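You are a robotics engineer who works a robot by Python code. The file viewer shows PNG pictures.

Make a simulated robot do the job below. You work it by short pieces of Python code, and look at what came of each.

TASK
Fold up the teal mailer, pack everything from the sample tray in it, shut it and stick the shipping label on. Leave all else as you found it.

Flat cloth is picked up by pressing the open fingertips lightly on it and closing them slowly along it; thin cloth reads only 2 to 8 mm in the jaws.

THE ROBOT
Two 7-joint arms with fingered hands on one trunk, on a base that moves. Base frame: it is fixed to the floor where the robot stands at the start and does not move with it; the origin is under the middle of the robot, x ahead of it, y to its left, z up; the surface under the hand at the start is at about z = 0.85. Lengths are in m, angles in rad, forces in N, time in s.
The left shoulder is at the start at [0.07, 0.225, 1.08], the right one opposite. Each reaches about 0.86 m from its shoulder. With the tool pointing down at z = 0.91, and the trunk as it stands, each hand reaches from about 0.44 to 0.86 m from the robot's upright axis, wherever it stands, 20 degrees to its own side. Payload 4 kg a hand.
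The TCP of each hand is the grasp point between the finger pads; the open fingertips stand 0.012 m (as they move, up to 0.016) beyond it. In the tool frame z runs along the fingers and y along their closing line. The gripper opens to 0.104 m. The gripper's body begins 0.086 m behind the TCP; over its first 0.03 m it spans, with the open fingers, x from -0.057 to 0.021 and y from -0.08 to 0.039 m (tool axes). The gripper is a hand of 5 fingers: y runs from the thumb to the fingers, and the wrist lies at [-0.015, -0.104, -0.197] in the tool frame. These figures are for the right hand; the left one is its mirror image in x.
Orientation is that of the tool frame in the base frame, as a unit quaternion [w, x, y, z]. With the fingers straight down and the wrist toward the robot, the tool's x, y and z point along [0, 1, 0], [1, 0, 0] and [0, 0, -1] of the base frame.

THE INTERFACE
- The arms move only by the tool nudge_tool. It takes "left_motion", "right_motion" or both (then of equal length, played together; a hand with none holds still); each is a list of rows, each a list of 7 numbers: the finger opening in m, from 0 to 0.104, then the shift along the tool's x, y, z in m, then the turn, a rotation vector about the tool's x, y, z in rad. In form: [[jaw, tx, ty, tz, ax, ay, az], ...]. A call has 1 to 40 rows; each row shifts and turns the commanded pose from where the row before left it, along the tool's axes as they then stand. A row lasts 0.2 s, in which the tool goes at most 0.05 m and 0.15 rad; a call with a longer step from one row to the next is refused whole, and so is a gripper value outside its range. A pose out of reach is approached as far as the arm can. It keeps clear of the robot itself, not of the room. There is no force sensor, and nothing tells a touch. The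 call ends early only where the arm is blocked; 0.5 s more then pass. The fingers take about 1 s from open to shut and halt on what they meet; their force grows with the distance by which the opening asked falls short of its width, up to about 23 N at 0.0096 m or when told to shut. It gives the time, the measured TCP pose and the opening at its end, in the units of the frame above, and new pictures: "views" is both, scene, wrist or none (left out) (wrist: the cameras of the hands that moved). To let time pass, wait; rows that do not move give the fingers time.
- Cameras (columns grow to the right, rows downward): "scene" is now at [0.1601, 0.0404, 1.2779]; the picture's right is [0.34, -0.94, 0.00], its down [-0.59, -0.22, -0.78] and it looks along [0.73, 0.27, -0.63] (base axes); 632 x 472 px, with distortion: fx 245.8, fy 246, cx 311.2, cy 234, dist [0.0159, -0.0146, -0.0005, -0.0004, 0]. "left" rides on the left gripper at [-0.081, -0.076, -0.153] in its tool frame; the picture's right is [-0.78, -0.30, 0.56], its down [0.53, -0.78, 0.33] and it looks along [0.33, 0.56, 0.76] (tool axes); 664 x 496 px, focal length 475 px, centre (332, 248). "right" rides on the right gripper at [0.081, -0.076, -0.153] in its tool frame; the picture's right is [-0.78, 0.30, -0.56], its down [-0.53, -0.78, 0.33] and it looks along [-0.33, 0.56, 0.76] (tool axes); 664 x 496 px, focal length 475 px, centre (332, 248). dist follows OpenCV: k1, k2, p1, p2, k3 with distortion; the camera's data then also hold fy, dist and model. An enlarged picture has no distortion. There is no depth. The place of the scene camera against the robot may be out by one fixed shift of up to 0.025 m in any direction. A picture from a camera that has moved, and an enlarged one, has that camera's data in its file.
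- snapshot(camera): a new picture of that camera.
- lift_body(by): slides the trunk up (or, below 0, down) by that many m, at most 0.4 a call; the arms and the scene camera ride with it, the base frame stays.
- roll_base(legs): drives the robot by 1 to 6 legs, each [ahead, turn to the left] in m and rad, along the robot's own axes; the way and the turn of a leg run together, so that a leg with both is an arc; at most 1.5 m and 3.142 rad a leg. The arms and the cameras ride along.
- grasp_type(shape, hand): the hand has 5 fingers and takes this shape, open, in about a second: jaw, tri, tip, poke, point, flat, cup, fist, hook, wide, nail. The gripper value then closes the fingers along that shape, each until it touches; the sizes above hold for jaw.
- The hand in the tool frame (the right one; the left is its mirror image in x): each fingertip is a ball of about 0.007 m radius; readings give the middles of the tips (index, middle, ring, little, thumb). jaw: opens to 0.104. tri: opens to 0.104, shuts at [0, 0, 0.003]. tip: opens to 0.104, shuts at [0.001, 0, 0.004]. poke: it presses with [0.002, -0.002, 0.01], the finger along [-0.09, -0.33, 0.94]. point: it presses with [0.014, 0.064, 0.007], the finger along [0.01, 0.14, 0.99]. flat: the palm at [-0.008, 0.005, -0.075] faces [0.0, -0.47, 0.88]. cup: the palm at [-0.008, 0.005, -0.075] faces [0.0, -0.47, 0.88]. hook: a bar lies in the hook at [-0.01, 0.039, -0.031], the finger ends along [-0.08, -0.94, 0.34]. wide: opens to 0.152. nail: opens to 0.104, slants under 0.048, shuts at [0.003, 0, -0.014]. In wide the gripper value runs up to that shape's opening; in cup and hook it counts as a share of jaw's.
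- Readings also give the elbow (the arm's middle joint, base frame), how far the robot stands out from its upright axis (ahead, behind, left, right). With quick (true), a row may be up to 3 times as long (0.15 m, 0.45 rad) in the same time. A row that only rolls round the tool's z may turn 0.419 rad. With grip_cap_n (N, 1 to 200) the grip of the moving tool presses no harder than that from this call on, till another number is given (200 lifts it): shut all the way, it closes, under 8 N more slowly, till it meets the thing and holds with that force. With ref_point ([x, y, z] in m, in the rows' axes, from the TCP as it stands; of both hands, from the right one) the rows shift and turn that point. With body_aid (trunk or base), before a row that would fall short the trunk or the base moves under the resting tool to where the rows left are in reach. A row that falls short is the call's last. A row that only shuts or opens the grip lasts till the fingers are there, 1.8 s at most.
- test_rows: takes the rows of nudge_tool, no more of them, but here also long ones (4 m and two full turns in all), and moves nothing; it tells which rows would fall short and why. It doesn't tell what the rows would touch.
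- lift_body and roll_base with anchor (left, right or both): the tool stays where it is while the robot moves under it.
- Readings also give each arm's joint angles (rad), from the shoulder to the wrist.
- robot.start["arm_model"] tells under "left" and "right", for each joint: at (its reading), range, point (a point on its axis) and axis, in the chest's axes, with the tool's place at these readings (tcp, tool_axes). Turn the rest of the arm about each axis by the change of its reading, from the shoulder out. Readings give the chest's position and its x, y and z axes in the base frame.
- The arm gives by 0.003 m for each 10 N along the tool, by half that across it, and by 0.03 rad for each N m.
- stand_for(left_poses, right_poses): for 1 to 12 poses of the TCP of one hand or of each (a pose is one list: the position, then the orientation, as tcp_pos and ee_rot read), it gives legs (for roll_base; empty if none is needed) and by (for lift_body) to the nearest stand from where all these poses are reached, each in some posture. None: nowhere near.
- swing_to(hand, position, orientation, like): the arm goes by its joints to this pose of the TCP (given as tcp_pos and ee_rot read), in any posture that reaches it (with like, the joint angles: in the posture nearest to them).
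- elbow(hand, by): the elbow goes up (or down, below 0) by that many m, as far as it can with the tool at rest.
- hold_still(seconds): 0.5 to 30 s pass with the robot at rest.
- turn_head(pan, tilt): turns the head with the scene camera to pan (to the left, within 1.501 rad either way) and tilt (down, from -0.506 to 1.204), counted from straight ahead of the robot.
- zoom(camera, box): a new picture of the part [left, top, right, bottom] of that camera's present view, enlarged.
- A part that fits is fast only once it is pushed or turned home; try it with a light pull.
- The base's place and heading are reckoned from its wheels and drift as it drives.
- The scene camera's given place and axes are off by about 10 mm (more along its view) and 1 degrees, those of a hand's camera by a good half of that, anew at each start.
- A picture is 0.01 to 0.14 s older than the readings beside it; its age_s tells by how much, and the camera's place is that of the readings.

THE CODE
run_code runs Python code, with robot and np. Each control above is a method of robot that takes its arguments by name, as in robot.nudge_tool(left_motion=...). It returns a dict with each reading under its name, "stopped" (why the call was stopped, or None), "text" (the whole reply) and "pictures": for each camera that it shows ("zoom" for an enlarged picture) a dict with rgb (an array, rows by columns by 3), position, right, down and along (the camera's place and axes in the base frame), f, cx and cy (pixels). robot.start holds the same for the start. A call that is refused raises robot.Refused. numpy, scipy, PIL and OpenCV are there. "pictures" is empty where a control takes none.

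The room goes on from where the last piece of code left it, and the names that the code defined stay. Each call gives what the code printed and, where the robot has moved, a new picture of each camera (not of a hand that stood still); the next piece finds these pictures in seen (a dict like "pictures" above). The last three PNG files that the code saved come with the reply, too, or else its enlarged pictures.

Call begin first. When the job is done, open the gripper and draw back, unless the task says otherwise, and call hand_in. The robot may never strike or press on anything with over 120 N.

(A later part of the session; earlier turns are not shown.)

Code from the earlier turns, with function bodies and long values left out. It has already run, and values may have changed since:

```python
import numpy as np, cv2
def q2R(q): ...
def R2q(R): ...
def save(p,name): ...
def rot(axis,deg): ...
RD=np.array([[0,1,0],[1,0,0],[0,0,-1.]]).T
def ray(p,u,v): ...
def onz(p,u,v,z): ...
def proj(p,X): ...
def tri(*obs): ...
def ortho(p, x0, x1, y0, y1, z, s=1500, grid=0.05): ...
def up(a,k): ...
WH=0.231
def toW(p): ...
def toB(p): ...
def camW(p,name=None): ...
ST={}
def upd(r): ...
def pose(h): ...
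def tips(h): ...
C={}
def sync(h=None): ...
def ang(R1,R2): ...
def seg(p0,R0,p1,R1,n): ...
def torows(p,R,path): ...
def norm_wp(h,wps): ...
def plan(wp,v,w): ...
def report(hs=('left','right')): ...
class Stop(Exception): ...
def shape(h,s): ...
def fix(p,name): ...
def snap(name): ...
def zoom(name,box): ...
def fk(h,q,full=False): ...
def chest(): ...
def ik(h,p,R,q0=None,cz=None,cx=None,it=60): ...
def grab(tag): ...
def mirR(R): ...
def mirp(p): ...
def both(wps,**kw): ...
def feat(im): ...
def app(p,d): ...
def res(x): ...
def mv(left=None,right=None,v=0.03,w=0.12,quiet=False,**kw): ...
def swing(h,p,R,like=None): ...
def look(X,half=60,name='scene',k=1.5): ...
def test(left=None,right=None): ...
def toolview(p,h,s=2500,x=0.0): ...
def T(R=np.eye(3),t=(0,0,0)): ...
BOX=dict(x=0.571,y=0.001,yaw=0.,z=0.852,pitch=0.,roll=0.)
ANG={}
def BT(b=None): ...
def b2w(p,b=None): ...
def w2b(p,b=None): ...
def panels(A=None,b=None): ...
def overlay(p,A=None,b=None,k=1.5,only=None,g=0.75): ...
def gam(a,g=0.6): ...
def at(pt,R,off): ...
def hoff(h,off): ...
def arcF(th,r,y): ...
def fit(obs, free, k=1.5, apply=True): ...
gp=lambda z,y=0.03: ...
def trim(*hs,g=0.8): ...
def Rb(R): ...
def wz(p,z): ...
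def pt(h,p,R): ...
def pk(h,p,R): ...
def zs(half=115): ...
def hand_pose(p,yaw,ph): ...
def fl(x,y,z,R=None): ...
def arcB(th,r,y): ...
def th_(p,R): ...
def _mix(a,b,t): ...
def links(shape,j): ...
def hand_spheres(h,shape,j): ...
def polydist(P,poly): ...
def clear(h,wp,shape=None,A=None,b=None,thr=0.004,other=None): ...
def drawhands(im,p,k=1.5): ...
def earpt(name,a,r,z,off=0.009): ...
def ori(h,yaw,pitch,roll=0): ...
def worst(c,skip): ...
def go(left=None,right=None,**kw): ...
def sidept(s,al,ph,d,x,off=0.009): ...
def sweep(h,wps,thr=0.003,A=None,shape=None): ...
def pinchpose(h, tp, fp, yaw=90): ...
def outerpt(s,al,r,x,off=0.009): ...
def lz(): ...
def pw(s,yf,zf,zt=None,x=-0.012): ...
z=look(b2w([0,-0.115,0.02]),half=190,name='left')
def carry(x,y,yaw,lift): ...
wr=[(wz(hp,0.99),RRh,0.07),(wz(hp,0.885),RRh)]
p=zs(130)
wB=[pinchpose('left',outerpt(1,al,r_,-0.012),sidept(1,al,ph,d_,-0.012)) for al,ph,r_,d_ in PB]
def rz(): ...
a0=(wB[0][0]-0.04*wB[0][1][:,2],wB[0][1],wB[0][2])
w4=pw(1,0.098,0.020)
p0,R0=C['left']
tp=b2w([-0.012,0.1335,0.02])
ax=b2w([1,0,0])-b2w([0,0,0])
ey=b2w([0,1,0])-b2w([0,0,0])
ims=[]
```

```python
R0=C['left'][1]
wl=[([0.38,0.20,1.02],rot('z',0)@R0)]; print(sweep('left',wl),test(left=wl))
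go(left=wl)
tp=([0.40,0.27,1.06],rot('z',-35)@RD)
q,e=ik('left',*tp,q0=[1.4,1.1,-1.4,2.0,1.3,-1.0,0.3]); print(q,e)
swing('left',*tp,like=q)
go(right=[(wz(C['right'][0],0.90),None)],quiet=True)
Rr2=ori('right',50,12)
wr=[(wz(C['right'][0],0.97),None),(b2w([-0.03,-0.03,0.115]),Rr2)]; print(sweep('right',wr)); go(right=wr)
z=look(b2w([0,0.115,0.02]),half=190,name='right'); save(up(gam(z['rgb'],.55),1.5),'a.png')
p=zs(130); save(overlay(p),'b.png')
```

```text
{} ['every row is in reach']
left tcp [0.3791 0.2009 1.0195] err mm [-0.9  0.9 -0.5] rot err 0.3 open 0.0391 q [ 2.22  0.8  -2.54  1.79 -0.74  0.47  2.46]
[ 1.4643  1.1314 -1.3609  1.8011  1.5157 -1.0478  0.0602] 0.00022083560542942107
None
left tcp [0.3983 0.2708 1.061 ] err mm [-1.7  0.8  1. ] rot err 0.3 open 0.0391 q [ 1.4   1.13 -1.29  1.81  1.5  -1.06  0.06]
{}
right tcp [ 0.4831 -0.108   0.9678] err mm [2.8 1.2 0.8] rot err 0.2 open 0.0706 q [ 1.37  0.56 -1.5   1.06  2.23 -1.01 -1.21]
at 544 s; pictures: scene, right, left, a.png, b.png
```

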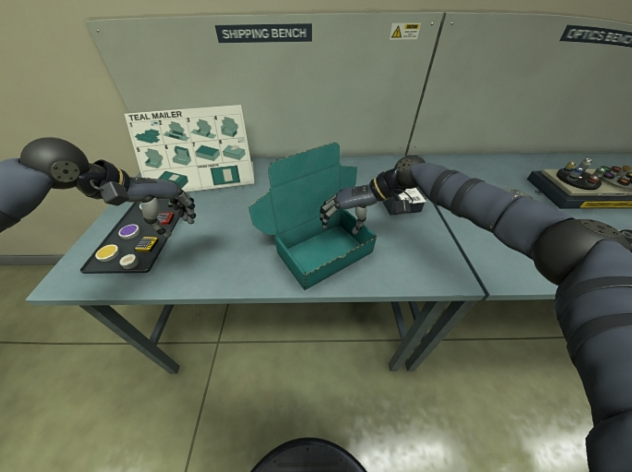

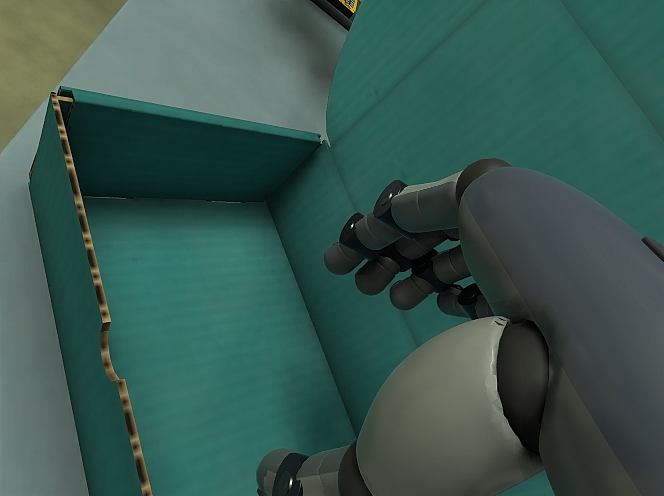

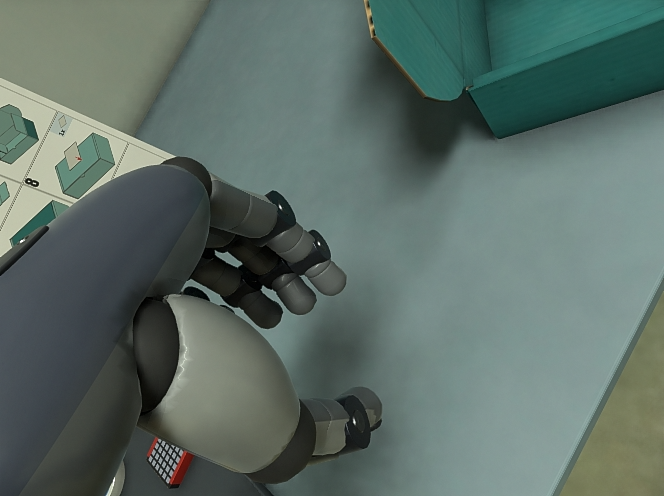

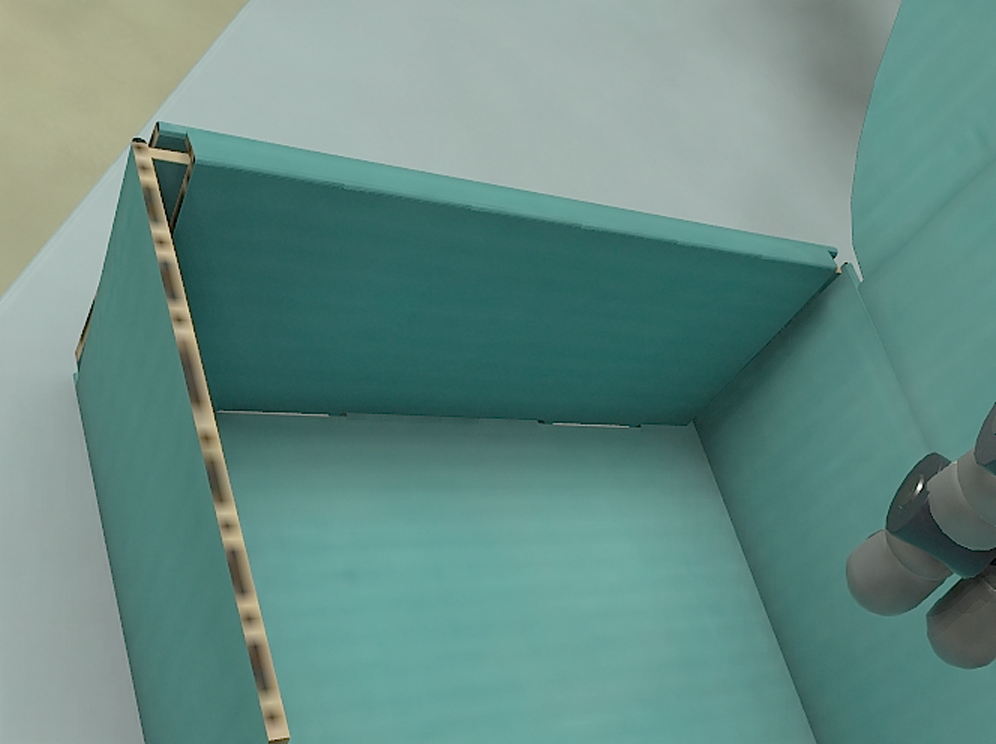

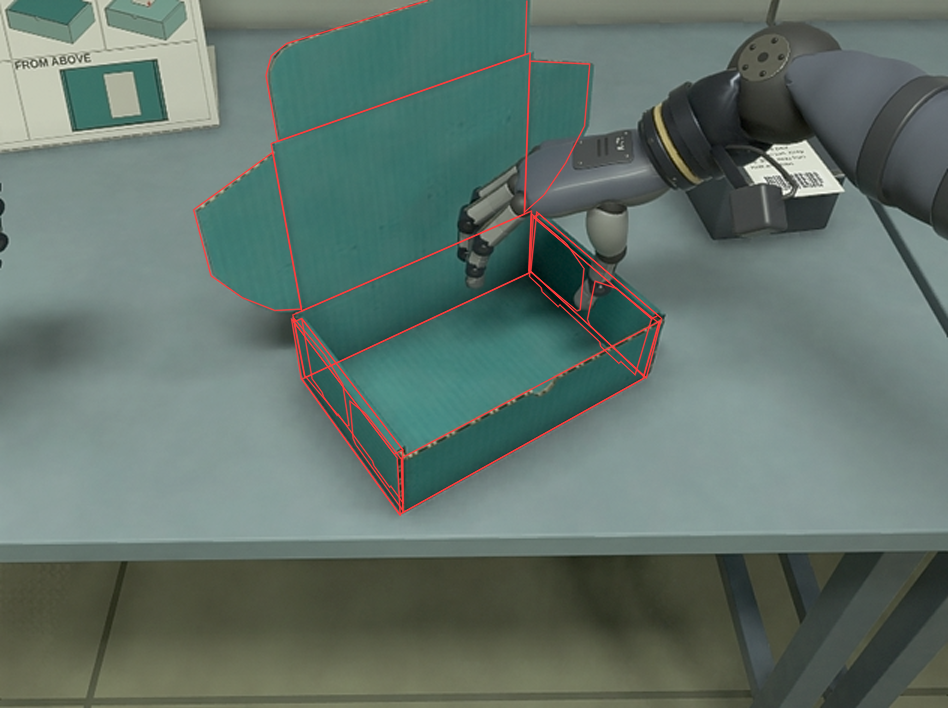

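```python
go(right=[([0.36,-0.26,1.05],rot('z',35)@RD)],quiet=True)
go(left=[([0.45,0.50,1.08],rot('z',10)@RD,0.104)])
pl1=snap('left')
r=robot.turn_head(pan=0.55,tilt=0.65); upd(r)
go(left=[([0.36,0.62,1.12],rot('z',10)@RD,0.104)])
pl2=snap('left')
pt1=look([0.6,0.52,0.86],half=90)
save(ortho(pt1,0.35,0.95,0.3,0.8,0.868,s=1600),'a.png'); save(ortho(pl2,0.35,0.95,0.3,0.8,0.868,s=1600),'b.png')
```

```text
left tcp [0.4517 0.5008 1.0801] err mm [1.7 0.8 0.1] rot err 0.3 open 0.0985 q [ 1.41  1.22 -1.2   1.4   1.26 -1.17  0.36]
left tcp [0.3597 0.6192 1.1183] err mm [-0.3 -0.8 -1.7] rot err 0.3 open 0.0985 q [ 1.41  1.47 -1.11  1.34  1.47 -1.22  0.02]
at 551 s; pictures: scene, right, left, a.png, b.png
```

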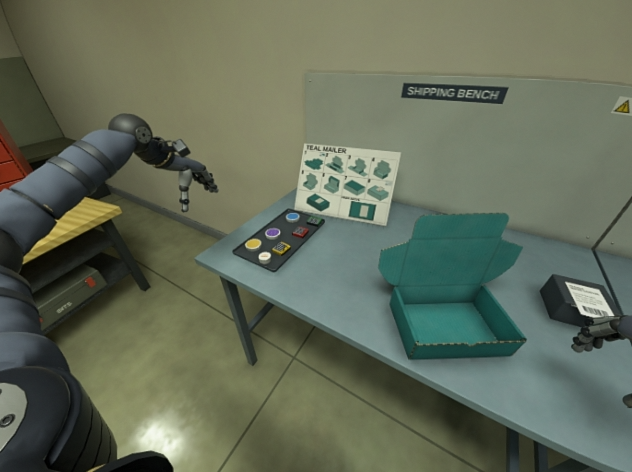

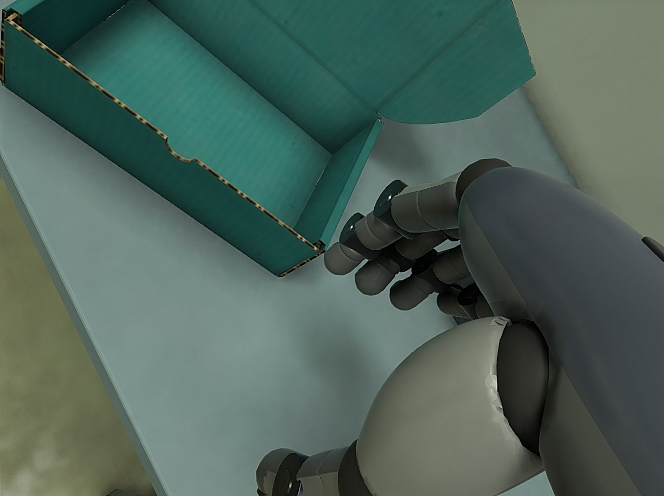

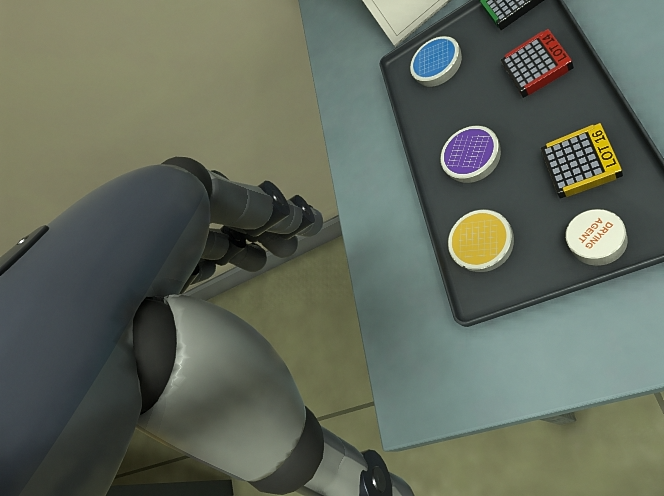

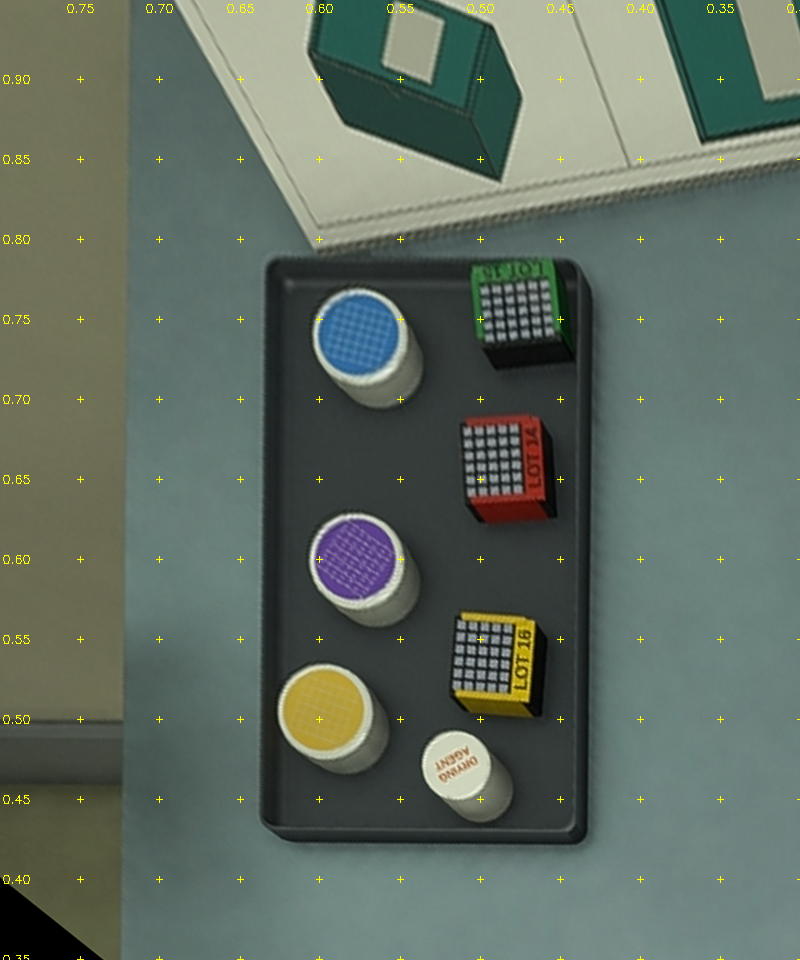

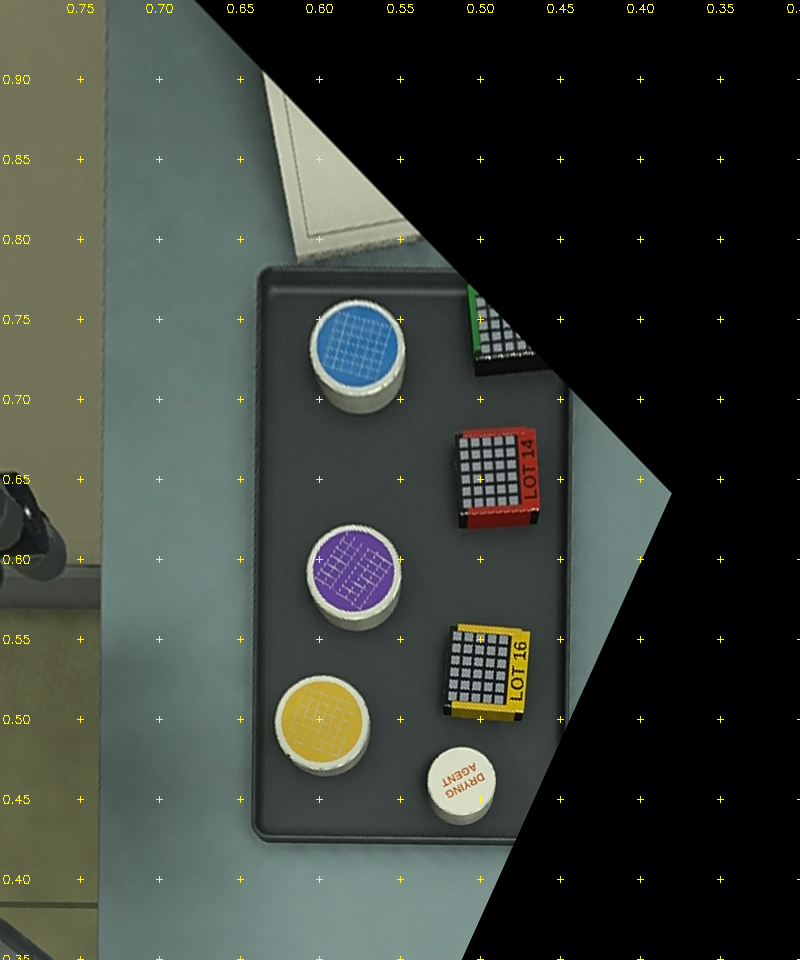

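```python
go(left=[([0.30,0.30,1.25],rot('z',-35)@rot('y',-20)@RD)],right=[([0.30,-0.30,1.25],rot('z',35)@rot('y',-20)@RD)])
src11=r'''
def rpose():
    x,y,h=ST['robot x, y, heading']; p=toW([x,y,0]); return p[0],p[1],h-WH
def wrap(a): return (a+np.pi)%(2*np.pi)-np.pi
def drive(x,y,hd=0.,back=False):
    x0,y0,h0=rpose(); a=np.arctan2(y-y0,x-x0); d=np.hypot(x-x0,y-y0)
    if back: a=wrap(a+np.pi); d=-d
    r=upd(robot.roll_base(legs=[[0,float(wrap(a-h0))],[float(d),0],[0,float(wrap(hd-a))]])); print(r['stopped'],rpose())
    if abs(wrap(hd-rpose()[2]))>0.02: upd(robot.roll_base(legs=[[0,float(wrap(hd-rpose()[2]))]])); print(rpose())
    sync()
'''
open('h10.py','w').write(src11); exec(src11)
drive(-0.045,0.28)
upd(robot.turn_head(pan=0.0,tilt=0.8)); report()
p=snap('scene'); save(overlay(p),'a.png')
```

```text
left tcp [0.2987 0.2997 1.2489] err mm [-1.3 -0.3 -1.1] rot err 0.2 open 0.0985 q [ 1.48  1.5  -0.87  2.07  1.85 -1.11  0.04]
right tcp [ 0.3035 -0.2976  1.2526] err mm [3.5 2.4 2.6] rot err 0.3 open 0.0706 q [ 2.02  1.5  -1.42  2.06  1.86 -1.08  0.05]
None (np.float64(-0.04732817999028021), np.float64(0.2849034632622209), 0.010999999999999982)
left tcp [0.4061 0.5873 1.2493] err mm [-0.2 -0.1  0.1] rot err 0.0 open 0.0985 q [ 1.47  1.5  -0.87  2.07  1.85 -1.1   0.04]
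right tcp [ 0.4146 -0.01    1.2532] err mm [ 0.2 -0.   0. ] rot err 0.0 open 0.0706 q [ 2.01  1.5  -1.42  2.07  1.86 -1.08  0.04]
at 563 s; pictures: scene, right, left, a.png
```

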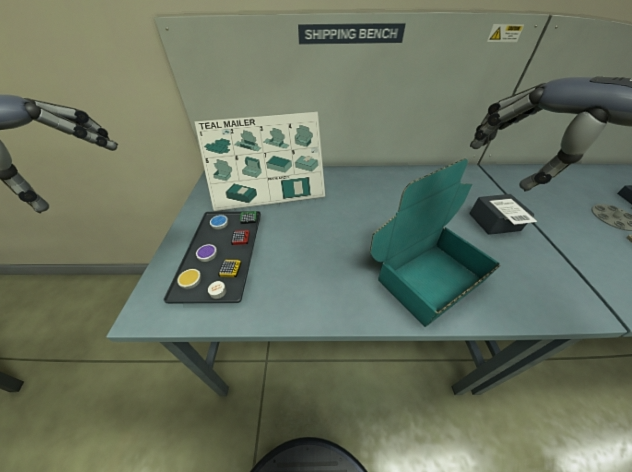

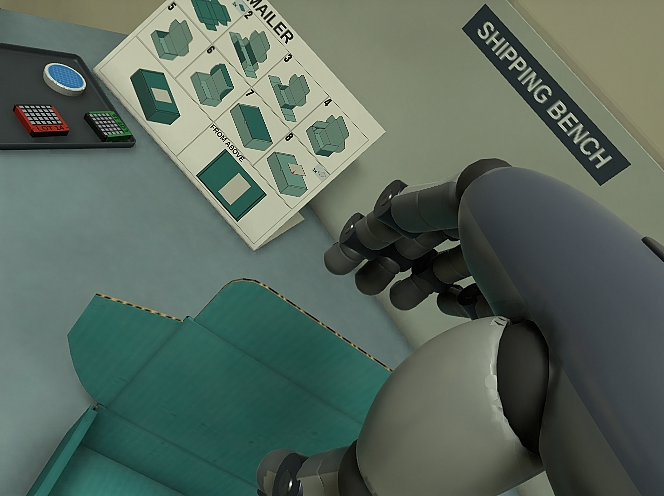

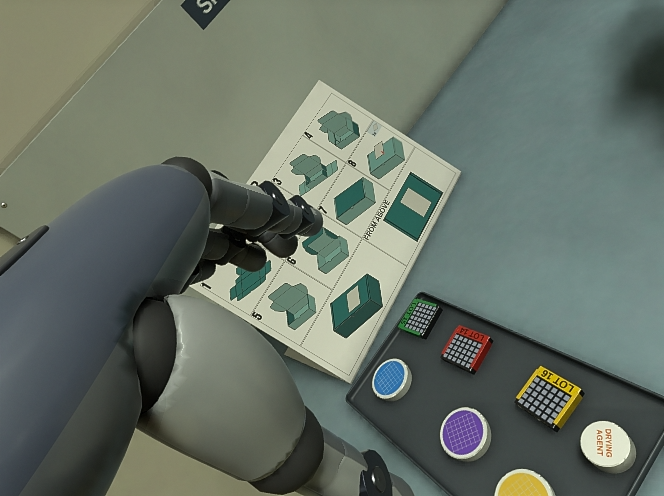

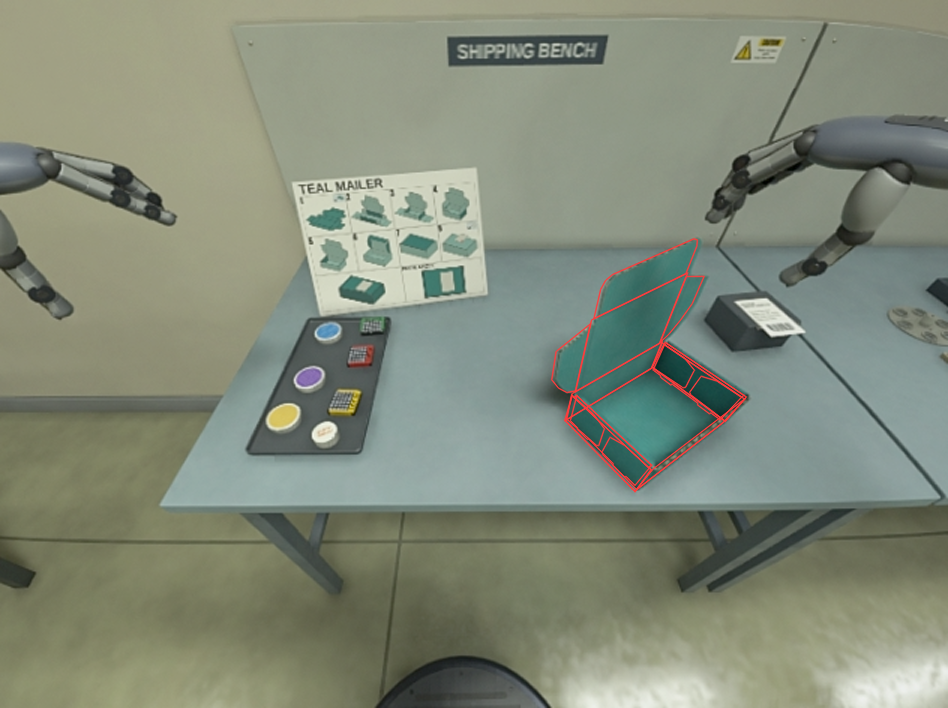

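```python
RLs=ori('left',90,0)
go(right=[([0.36,-0.12,1.2],rot('z',35)@rot('y',-15)@RD)],quiet=True)
wl=[([0.42,0.30,1.05],rot('z',-45)@RD,0.045),(b2w([-0.012,0.1205,0.12]),RLs),(b2w([-0.012,0.1205,0.045]),RLs)]; print(sweep('left',wl))
go(left=wl[:2]); trim('left'); go(left=wl[2:],v=0.015)
go(left=[(None,None,0.0)],grip_cap_n=15)
G=np.linalg.inv(BT())@T(C['left'][1],C['left'][0])
wl=[carry(BOX['x'],BOX['y'],BOX['yaw'],0.006),carry(0.50,0.05,15,0.006),carry(0.50,0.15,0,0.006),carry(0.50,0.24,0,0.006),carry(0.50,0.24,0,0.0)]
go(left=wl,v=0.015,w=0.05)
go(left=[(None,None,0.045),None],grip_cap_n=200)
go(left=[(C['left'][0]+[0,0,0.08],None),([0.40,0.55,1.06],rot('z',-30)@RD)],quiet=True)
BOX.update(x=0.50,y=0.24,yaw=0)
p=zs(130); save(overlay(p),'b.png')
```

```text
{'DL:r1': (-2.3, '51/72'), 'DL:r2': (-2.3, '51/72'), 'DL:rtip': (2.2, '52/72'), 'DL:l1': (-9.7, '53/72'), 'DL:l2': (-9.7, '53/72'), 'DL:ltip': (-8.2, '53/72')}
left tcp [0.4149 0.0278 0.9708] err mm [-1.2 -0.3 -1.2] rot err 0.3 open 0.0438 q [ 1.35 -0.18 -1.52  1.34  1.01 -1.05  0.57]
left tcp [0.4184 0.0289 0.9731] err mm [2.3 0.7 1.1] rot err 0.1 open 0.0438 q [ 1.35 -0.18 -1.51  1.34  1.01 -1.05  0.56]
left tcp [0.4171 0.028  0.8961] err mm [ 1.  -0.1 -0.9] rot err 0.1 open 0.0438 q [ 1.24 -0.19 -1.61  1.26  0.92 -0.93  0.57]
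left tcp [0.4168 0.0279 0.896 ] err mm [ 0.6 -0.2 -1. ] rot err 0.2 open 0.0048 q [ 1.24 -0.19 -1.61  1.26  0.93 -0.93  0.56]
left tcp [0.4886 0.3605 0.9011] err mm [0.6 0.  4.1] rot err 0.5 open 0.0055 q [ 1.2   0.61 -1.4   1.47  1.76 -1.03 -0.89]
left tcp [0.4877 0.3595 0.8974] err mm [-0.3 -1.   0.4] rot err 0.2 open 0.0454 q [ 1.19  0.6  -1.4   1.46  1.75 -1.03 -0.89]
at 587 s; pictures: scene, right, left, b.png
```

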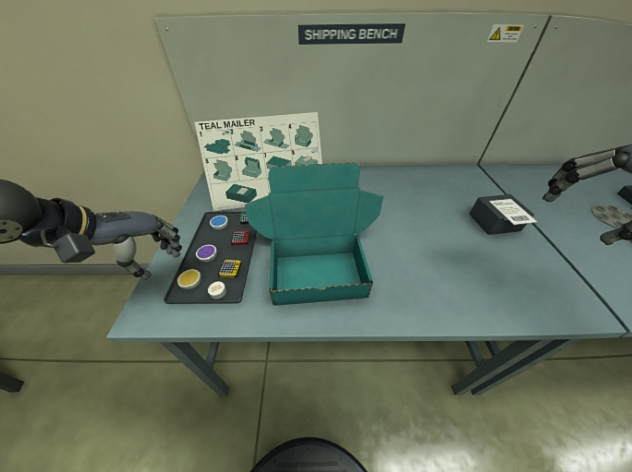

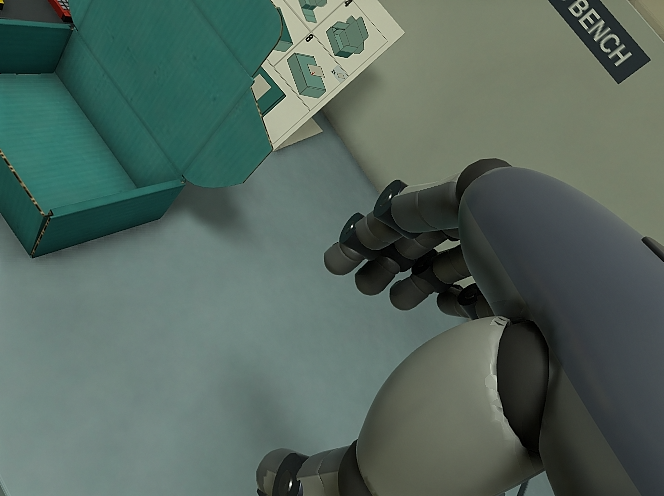

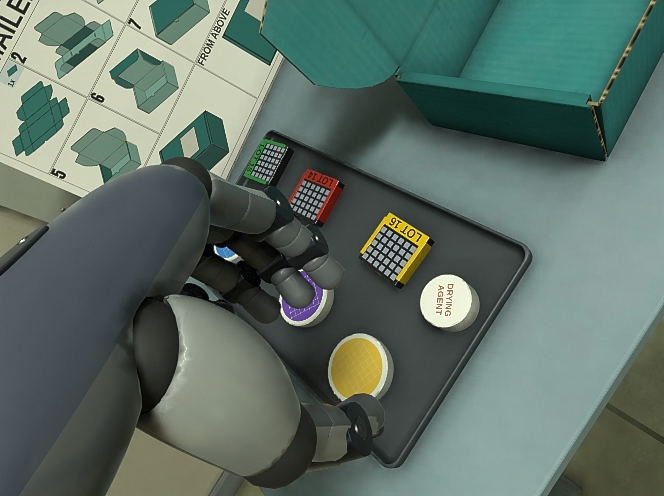

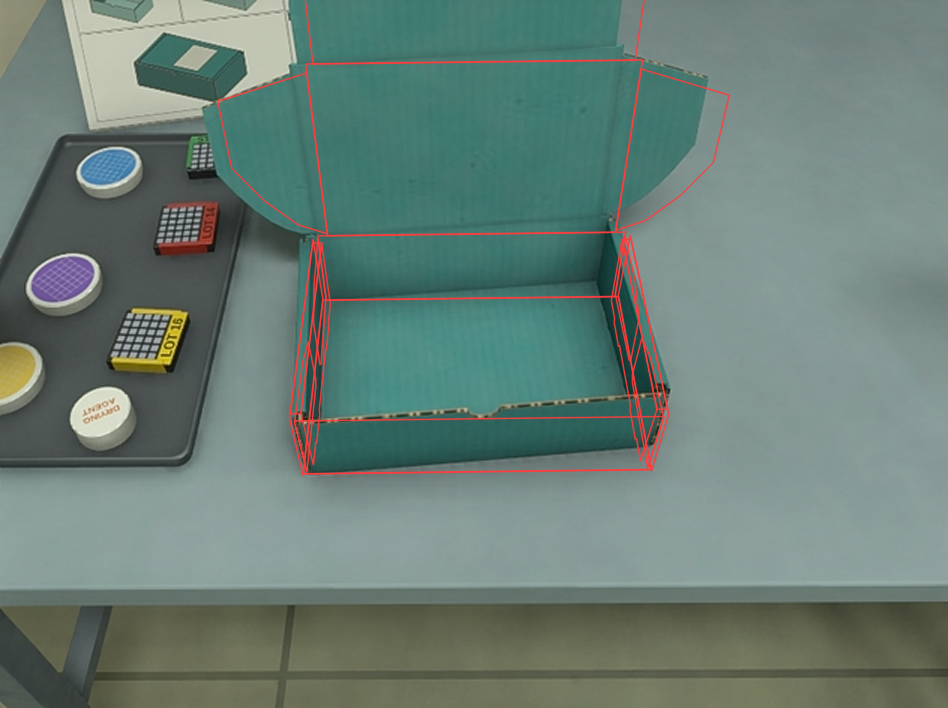

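```python
fit([(p,'base',3,310,472),(p,'base',0,657,445),(p,'F',2,668,395),(p,'F',1,300,421),(p,'lid',2,291,66),(p,'lid',1,623,46),(p,'lid',0,608,217)],['x','y','yaw','B','lid','F'])
pA=snap('left')
go(left=[([0.38,0.60,1.10],rot('z',0)@RD,0.104)],quiet=True); pB=snap('left')
go(left=[([0.56,0.66,1.08],rot('z',0)@RD)],quiet=True); pC=snap('left')
ims=[ortho(q,0.40,0.82,0.42,0.66,0.870,s=2000,grid=0.02) for q in (pA,pB,pC)]
save(np.hstack(ims),'a.png')
```

```text
{'x': 509.5, 'y': 240.8, 'yaw': 4.4, 'B': 88.8, 'lid': -3.1, 'F': 87.0} res [ 1.  1. -4.  0. -1. -1.  3.  1.  3. -1.  3.  0. -5.  2.]
at 590 s; pictures: scene, left, a.png
```

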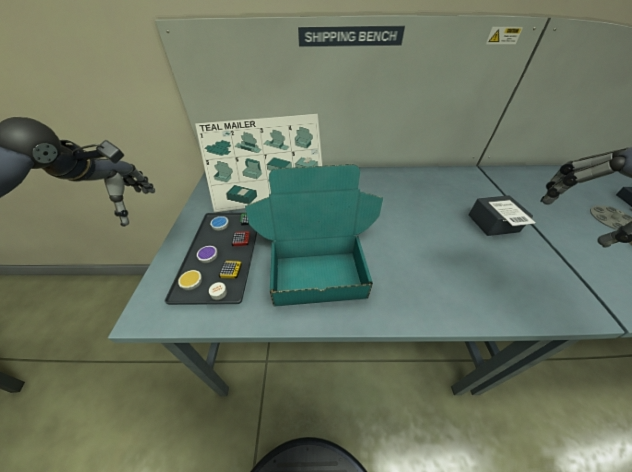

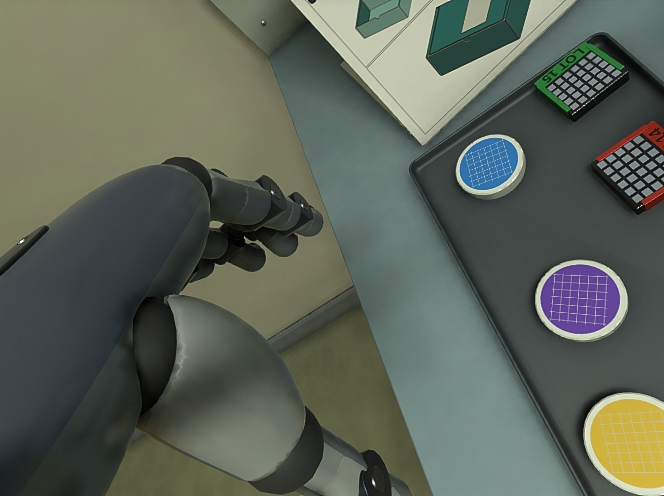

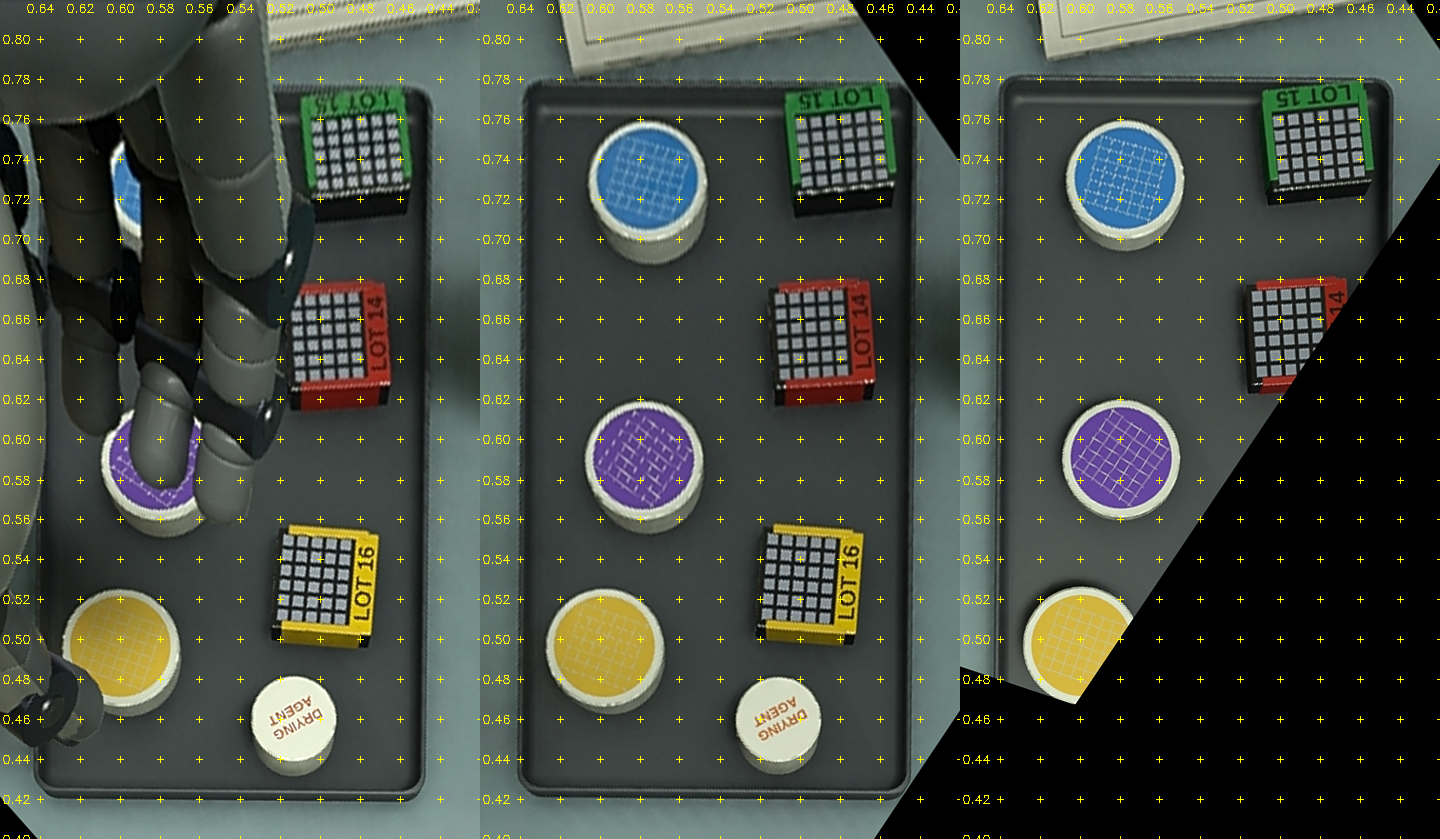

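```python
src12=r'''
def safe(h,wps,thr=0.002,**kw):
    s_=sweep(h,wps,thr=thr)
    if s_: print('SWEEP',s_); raise Stop('sweep')
    return go(**{h:wps},**kw)
GO=np.array([0.0025,0,0])
def gpose(xy,z,yaw,tilt=0): 
    R=rot('y',-tilt)@rot('z',yaw)@RD; return (at([xy[0],xy[1],z],R,GO),R)
def pick(xy,yaw,op,z=0.8695,cap=8):
    safe('left',[gpose((0.45,0.52),0.99,yaw*0.5)+(op,),gpose(xy,0.97,yaw),gpose(xy,0.895,yaw)],quiet=True); trim('left')
    go(left=[gpose(xy,z,yaw)],v=0.007)
    a=snap('left')
    go(left=[(None,None,0.0)],grip_cap_n=cap); print('tips',ST['left_fingertips'])
    go(left=[gpose(xy,z+0.02,yaw)],v=0.006,quiet=True); go(left=[gpose(xy,0.97,yaw)],v=0.02)
    save(gam(np.hstack([a['rgb'],snap('left')['rgb']]),.7),'a.png')
def place(bxy,z,yaw,op):
    xy=b2w([bxy[0],bxy[1],0])[:2]; yw=yaw+BOX['yaw']
    c=clear('left',gpose(xy,z,yw)+(op,),thr=0.004); print('at place',c)
    safe('left',[gpose((0.47,0.50),0.97,yw),gpose((0.47,0.35),0.97,yw),gpose(xy,0.97,yw),gpose(xy,z+0.02,yw)],v=0.025,quiet=True); trim('left')
    go(left=[gpose(xy,z,yw)],v=0.004)
    a=snap('left')
    go(left=[(None,None,op),None],quiet=True)
    go(left=[gpose(xy,z+0.02,yw)],v=0.008,quiet=True); safe('left',[gpose(xy,0.98,yw),gpose((0.46,0.40),0.99,yw)],quiet=True)
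    save(gam(np.hstack([a['rgb'],snap('left')['rgb']]),.7),'b.png')
'''
open('h11.py','w').write(src12); exec(src12)
shape('left','tri'); print(ST['left_fingertips'])
pick((0.496,0.598),-15,0.078)
```

```text
[[-0.0091, 0.0598, 0.0033], [0.0096, 0.0591, 0.0031], [0.0252, -0.0074, -0.0522], [0.0357, -0.0087, -0.0563], [0.0, -0.0602, 0.001]]
left tcp [0.4953 0.5961 0.8936] err mm [-0.   0.5 -1.4] rot err 0.3 open 0.0759 q [ 1.07  1.17 -1.4   1.82  0.96 -0.76  0.58]
left tcp [0.4958 0.5958 0.8682] err mm [ 0.4  0.2 -1.3] rot err 0.3 open 0.0759 q [ 1.04  1.15 -1.42  1.79  0.93 -0.73  0.59]
left tcp [0.4956 0.5958 0.8687] err mm [ 0.2  0.2 -0.8] rot err 0.3 open 0.0509 q [ 1.04  1.15 -1.42  1.79  0.92 -0.73  0.59]
tips [[-0.009, 0.0323, 0.0038], [0.0096, 0.0336, 0.0036], [0.0252, -0.0071, -0.0603], [0.0367, -0.0083, -0.0662], [0.0007, -0.0338, 0.0027]]
left tcp [0.4974 0.5956 0.9696] err mm [ 2.   0.1 -0.4] rot err 0.3 open 0.0508 q [ 1.2   1.22 -1.31  1.9   1.13 -0.94  0.5 ]
at 604 s; pictures: scene, left, a.png
```

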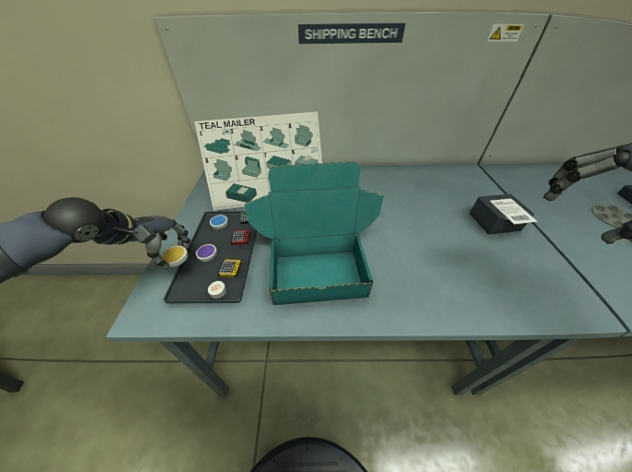

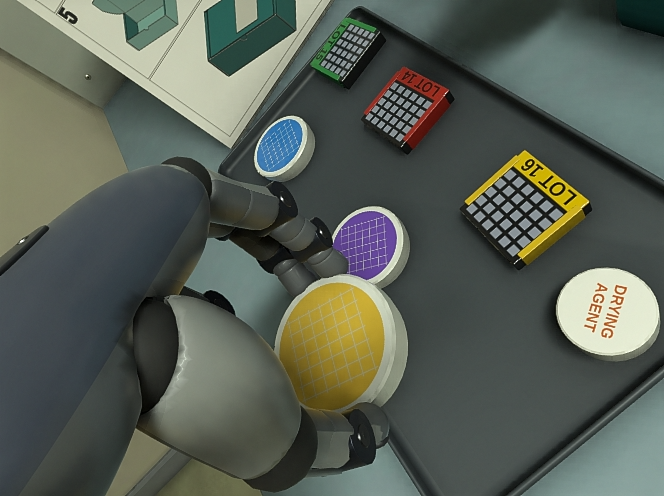

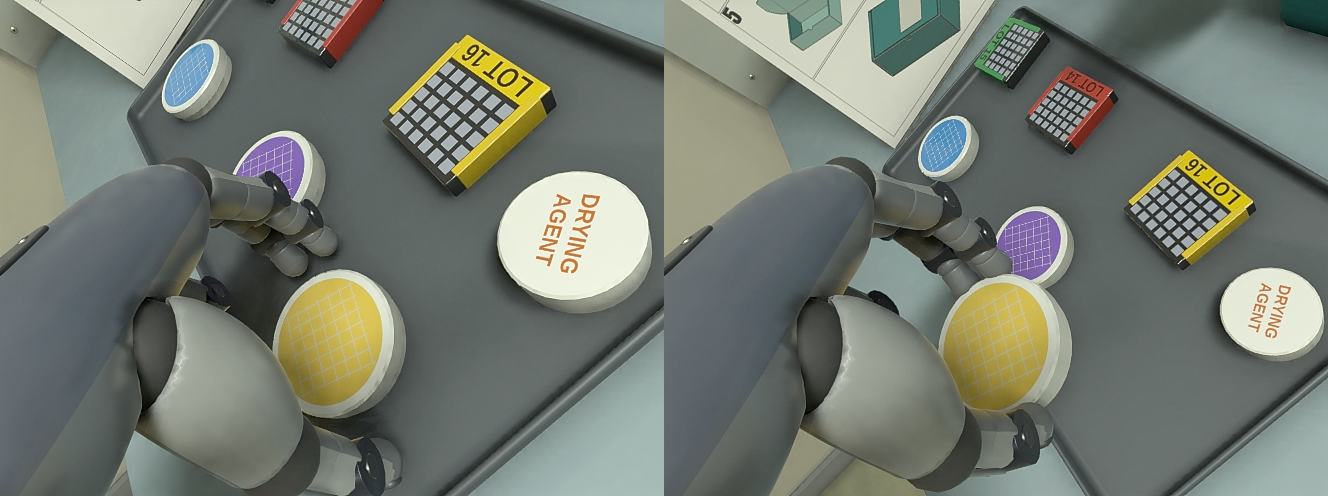

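```python
GO=np.zeros(3)
pl=snap('left')
def circ(im,p,c,r,col,k):
    t=np.linspace(0,2*np.pi,60); P=np.c_[c[0]+r*np.cos(t),c[1]+r*np.sin(t),np.full(60,c[2])]
    cv2.polylines(im,[np.round(proj(p,P)*k*8).astype(np.int32)],True,col,1,cv2.LINE_AA,3)
z=zoom('left',[250,30,664,420]); im=up(gam(z['rgb'],.7),1.8).copy()
for c,r,zs_ in (((0.590,0.5785),0.0295,(0.870,0.857)),((0.730,0.5765),0.0295,(0.870,0.857)),((0.460,0.5115),0.021,(0.874,0.857))):
    for zz,col in zip(zs_,((255,0,0),(0,255,255))): circ(im,z,(c[0],c[1],zz),r,col,1.8)
for zz,col in ((0.870,(255,0,0)),(0.857,(0,255,255))):
    P=np.array([[0.530,0.4955,zz]])+np.array([[1,1,0],[1,-1,0],[-1,-1,0],[-1,1,0]])*0.0255@rot('z',-5.5).T
    cv2.polylines(im,[np.round(proj(z,P)*1.8*8).astype(np.int32)],True,col,1,cv2.LINE_AA,3)
save(im,'a.png')
```

```text
at 604 s; pictures: a.png
```

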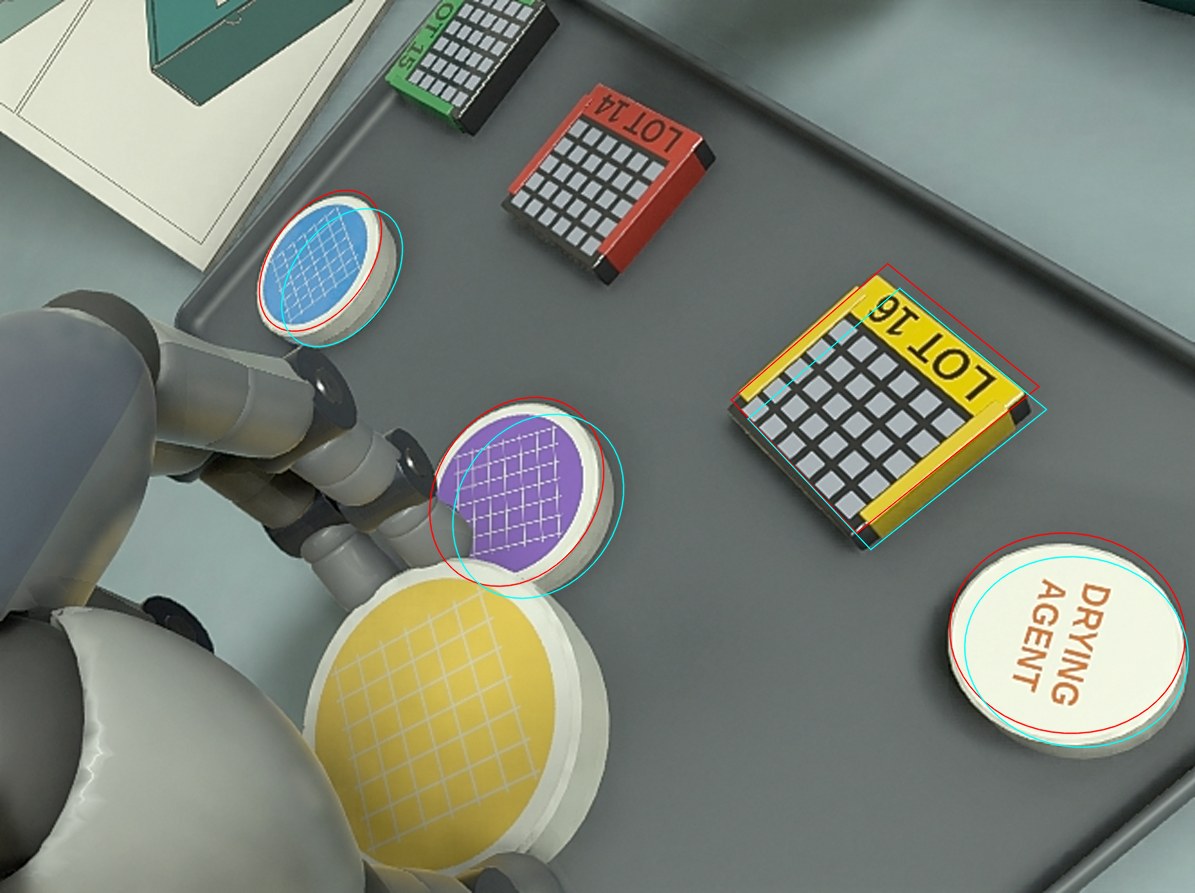

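```python
place((-0.003,-0.058),0.8662,-20,0.072)
```

```text
at place {'base:itip': 2.2, 'base:mtip': 1.7, 'base:ttip': 2.7}
left tcp [0.5114 0.1824 0.8866] err mm [ 0.5 -0.4  0.4] rot err 0.3 open 0.0509 q [ 1.17  0.09 -1.5   1.44  0.58 -1.25  1.17]
left tcp [0.5096 0.1828 0.8688] err mm [-1.3  0.1  2.6] rot err 0.2 open 0.0510 q [ 1.14  0.09 -1.54  1.42  0.56 -1.21  1.18]
at 617 s; pictures: scene, left, b.png
```

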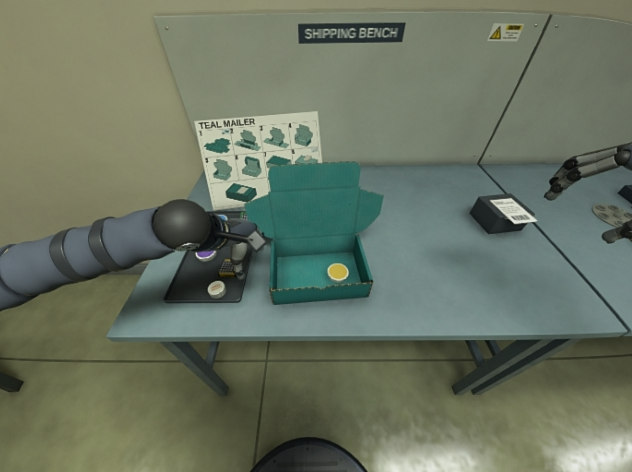

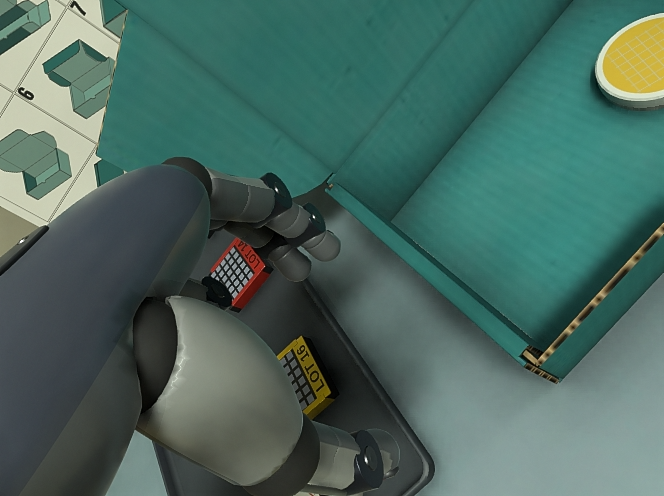

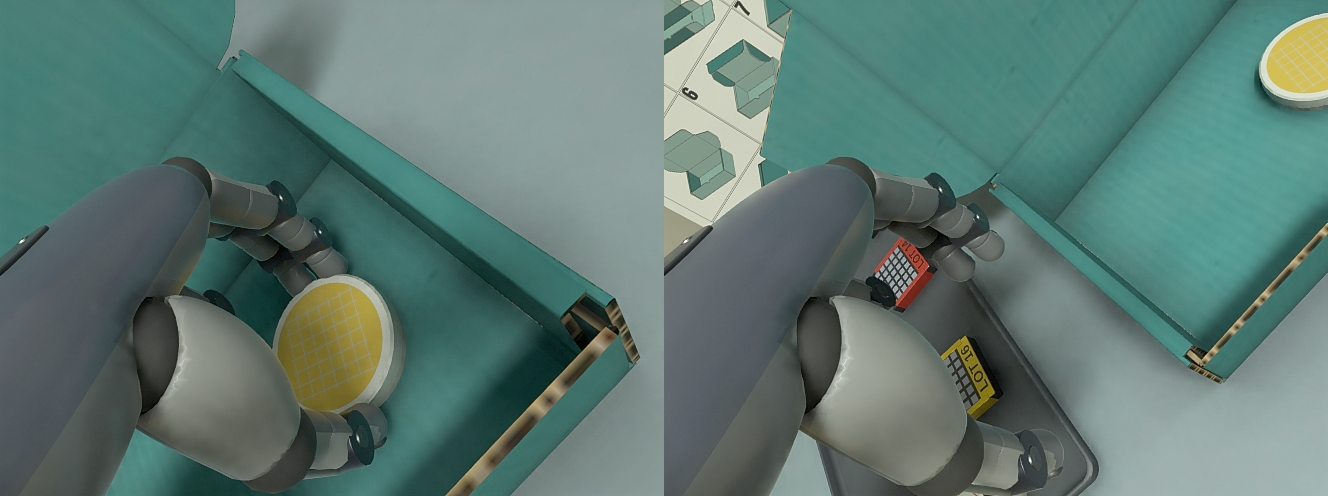

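```python
pick((0.590,0.5785),-15,0.078)
assert ST['left_opening']>0.045
place((-0.003,-0.058),0.8815,-20,0.072)
```

```text
left tcp [0.5909 0.5776 0.8947] err mm [ 0.9 -0.9 -0.3] rot err 0.2 open 0.0774 q [ 1.12  0.9  -1.32  1.45  1.09 -0.81  0.36]
left tcp [0.5911 0.577  0.8692] err mm [ 1.1 -1.5 -0.3] rot err 0.2 open 0.0774 q [ 1.08  0.87 -1.32  1.41  1.07 -0.76  0.36]
left tcp [0.591  0.5773 0.8693] err mm [ 1.  -1.2 -0.2] rot err 0.2 open 0.0518 q [ 1.08  0.87 -1.32  1.41  1.07 -0.76  0.36]
tips [[-0.0092, 0.0317, 0.0037], [0.0078, 0.0327, 0.0042], [0.0249, -0.0071, -0.0612], [0.036, -0.007, -0.0658], [0.0005, -0.0353, 0.0028]]
left tcp [0.592  0.5782 0.9692] err mm [ 2.  -0.3 -0.8] rot err 0.3 open 0.0512 q [ 1.25  0.93 -1.29  1.52  1.17 -0.96  0.36]
at place {}
left tcp [0.5113 0.1836 0.902 ] err mm [0.4 0.9 0.5] rot err 0.2 open 0.0511 q [ 1.18  0.1  -1.49  1.47  0.6  -1.28  1.15]
left tcp [0.5096 0.184  0.8829] err mm [-1.3  1.3  1.4] rot err 0.2 open 0.0509 q [ 1.15  0.09 -1.5   1.44  0.57 -1.25  1.16]
at 639 s; pictures: scene, a.png, b.png
```

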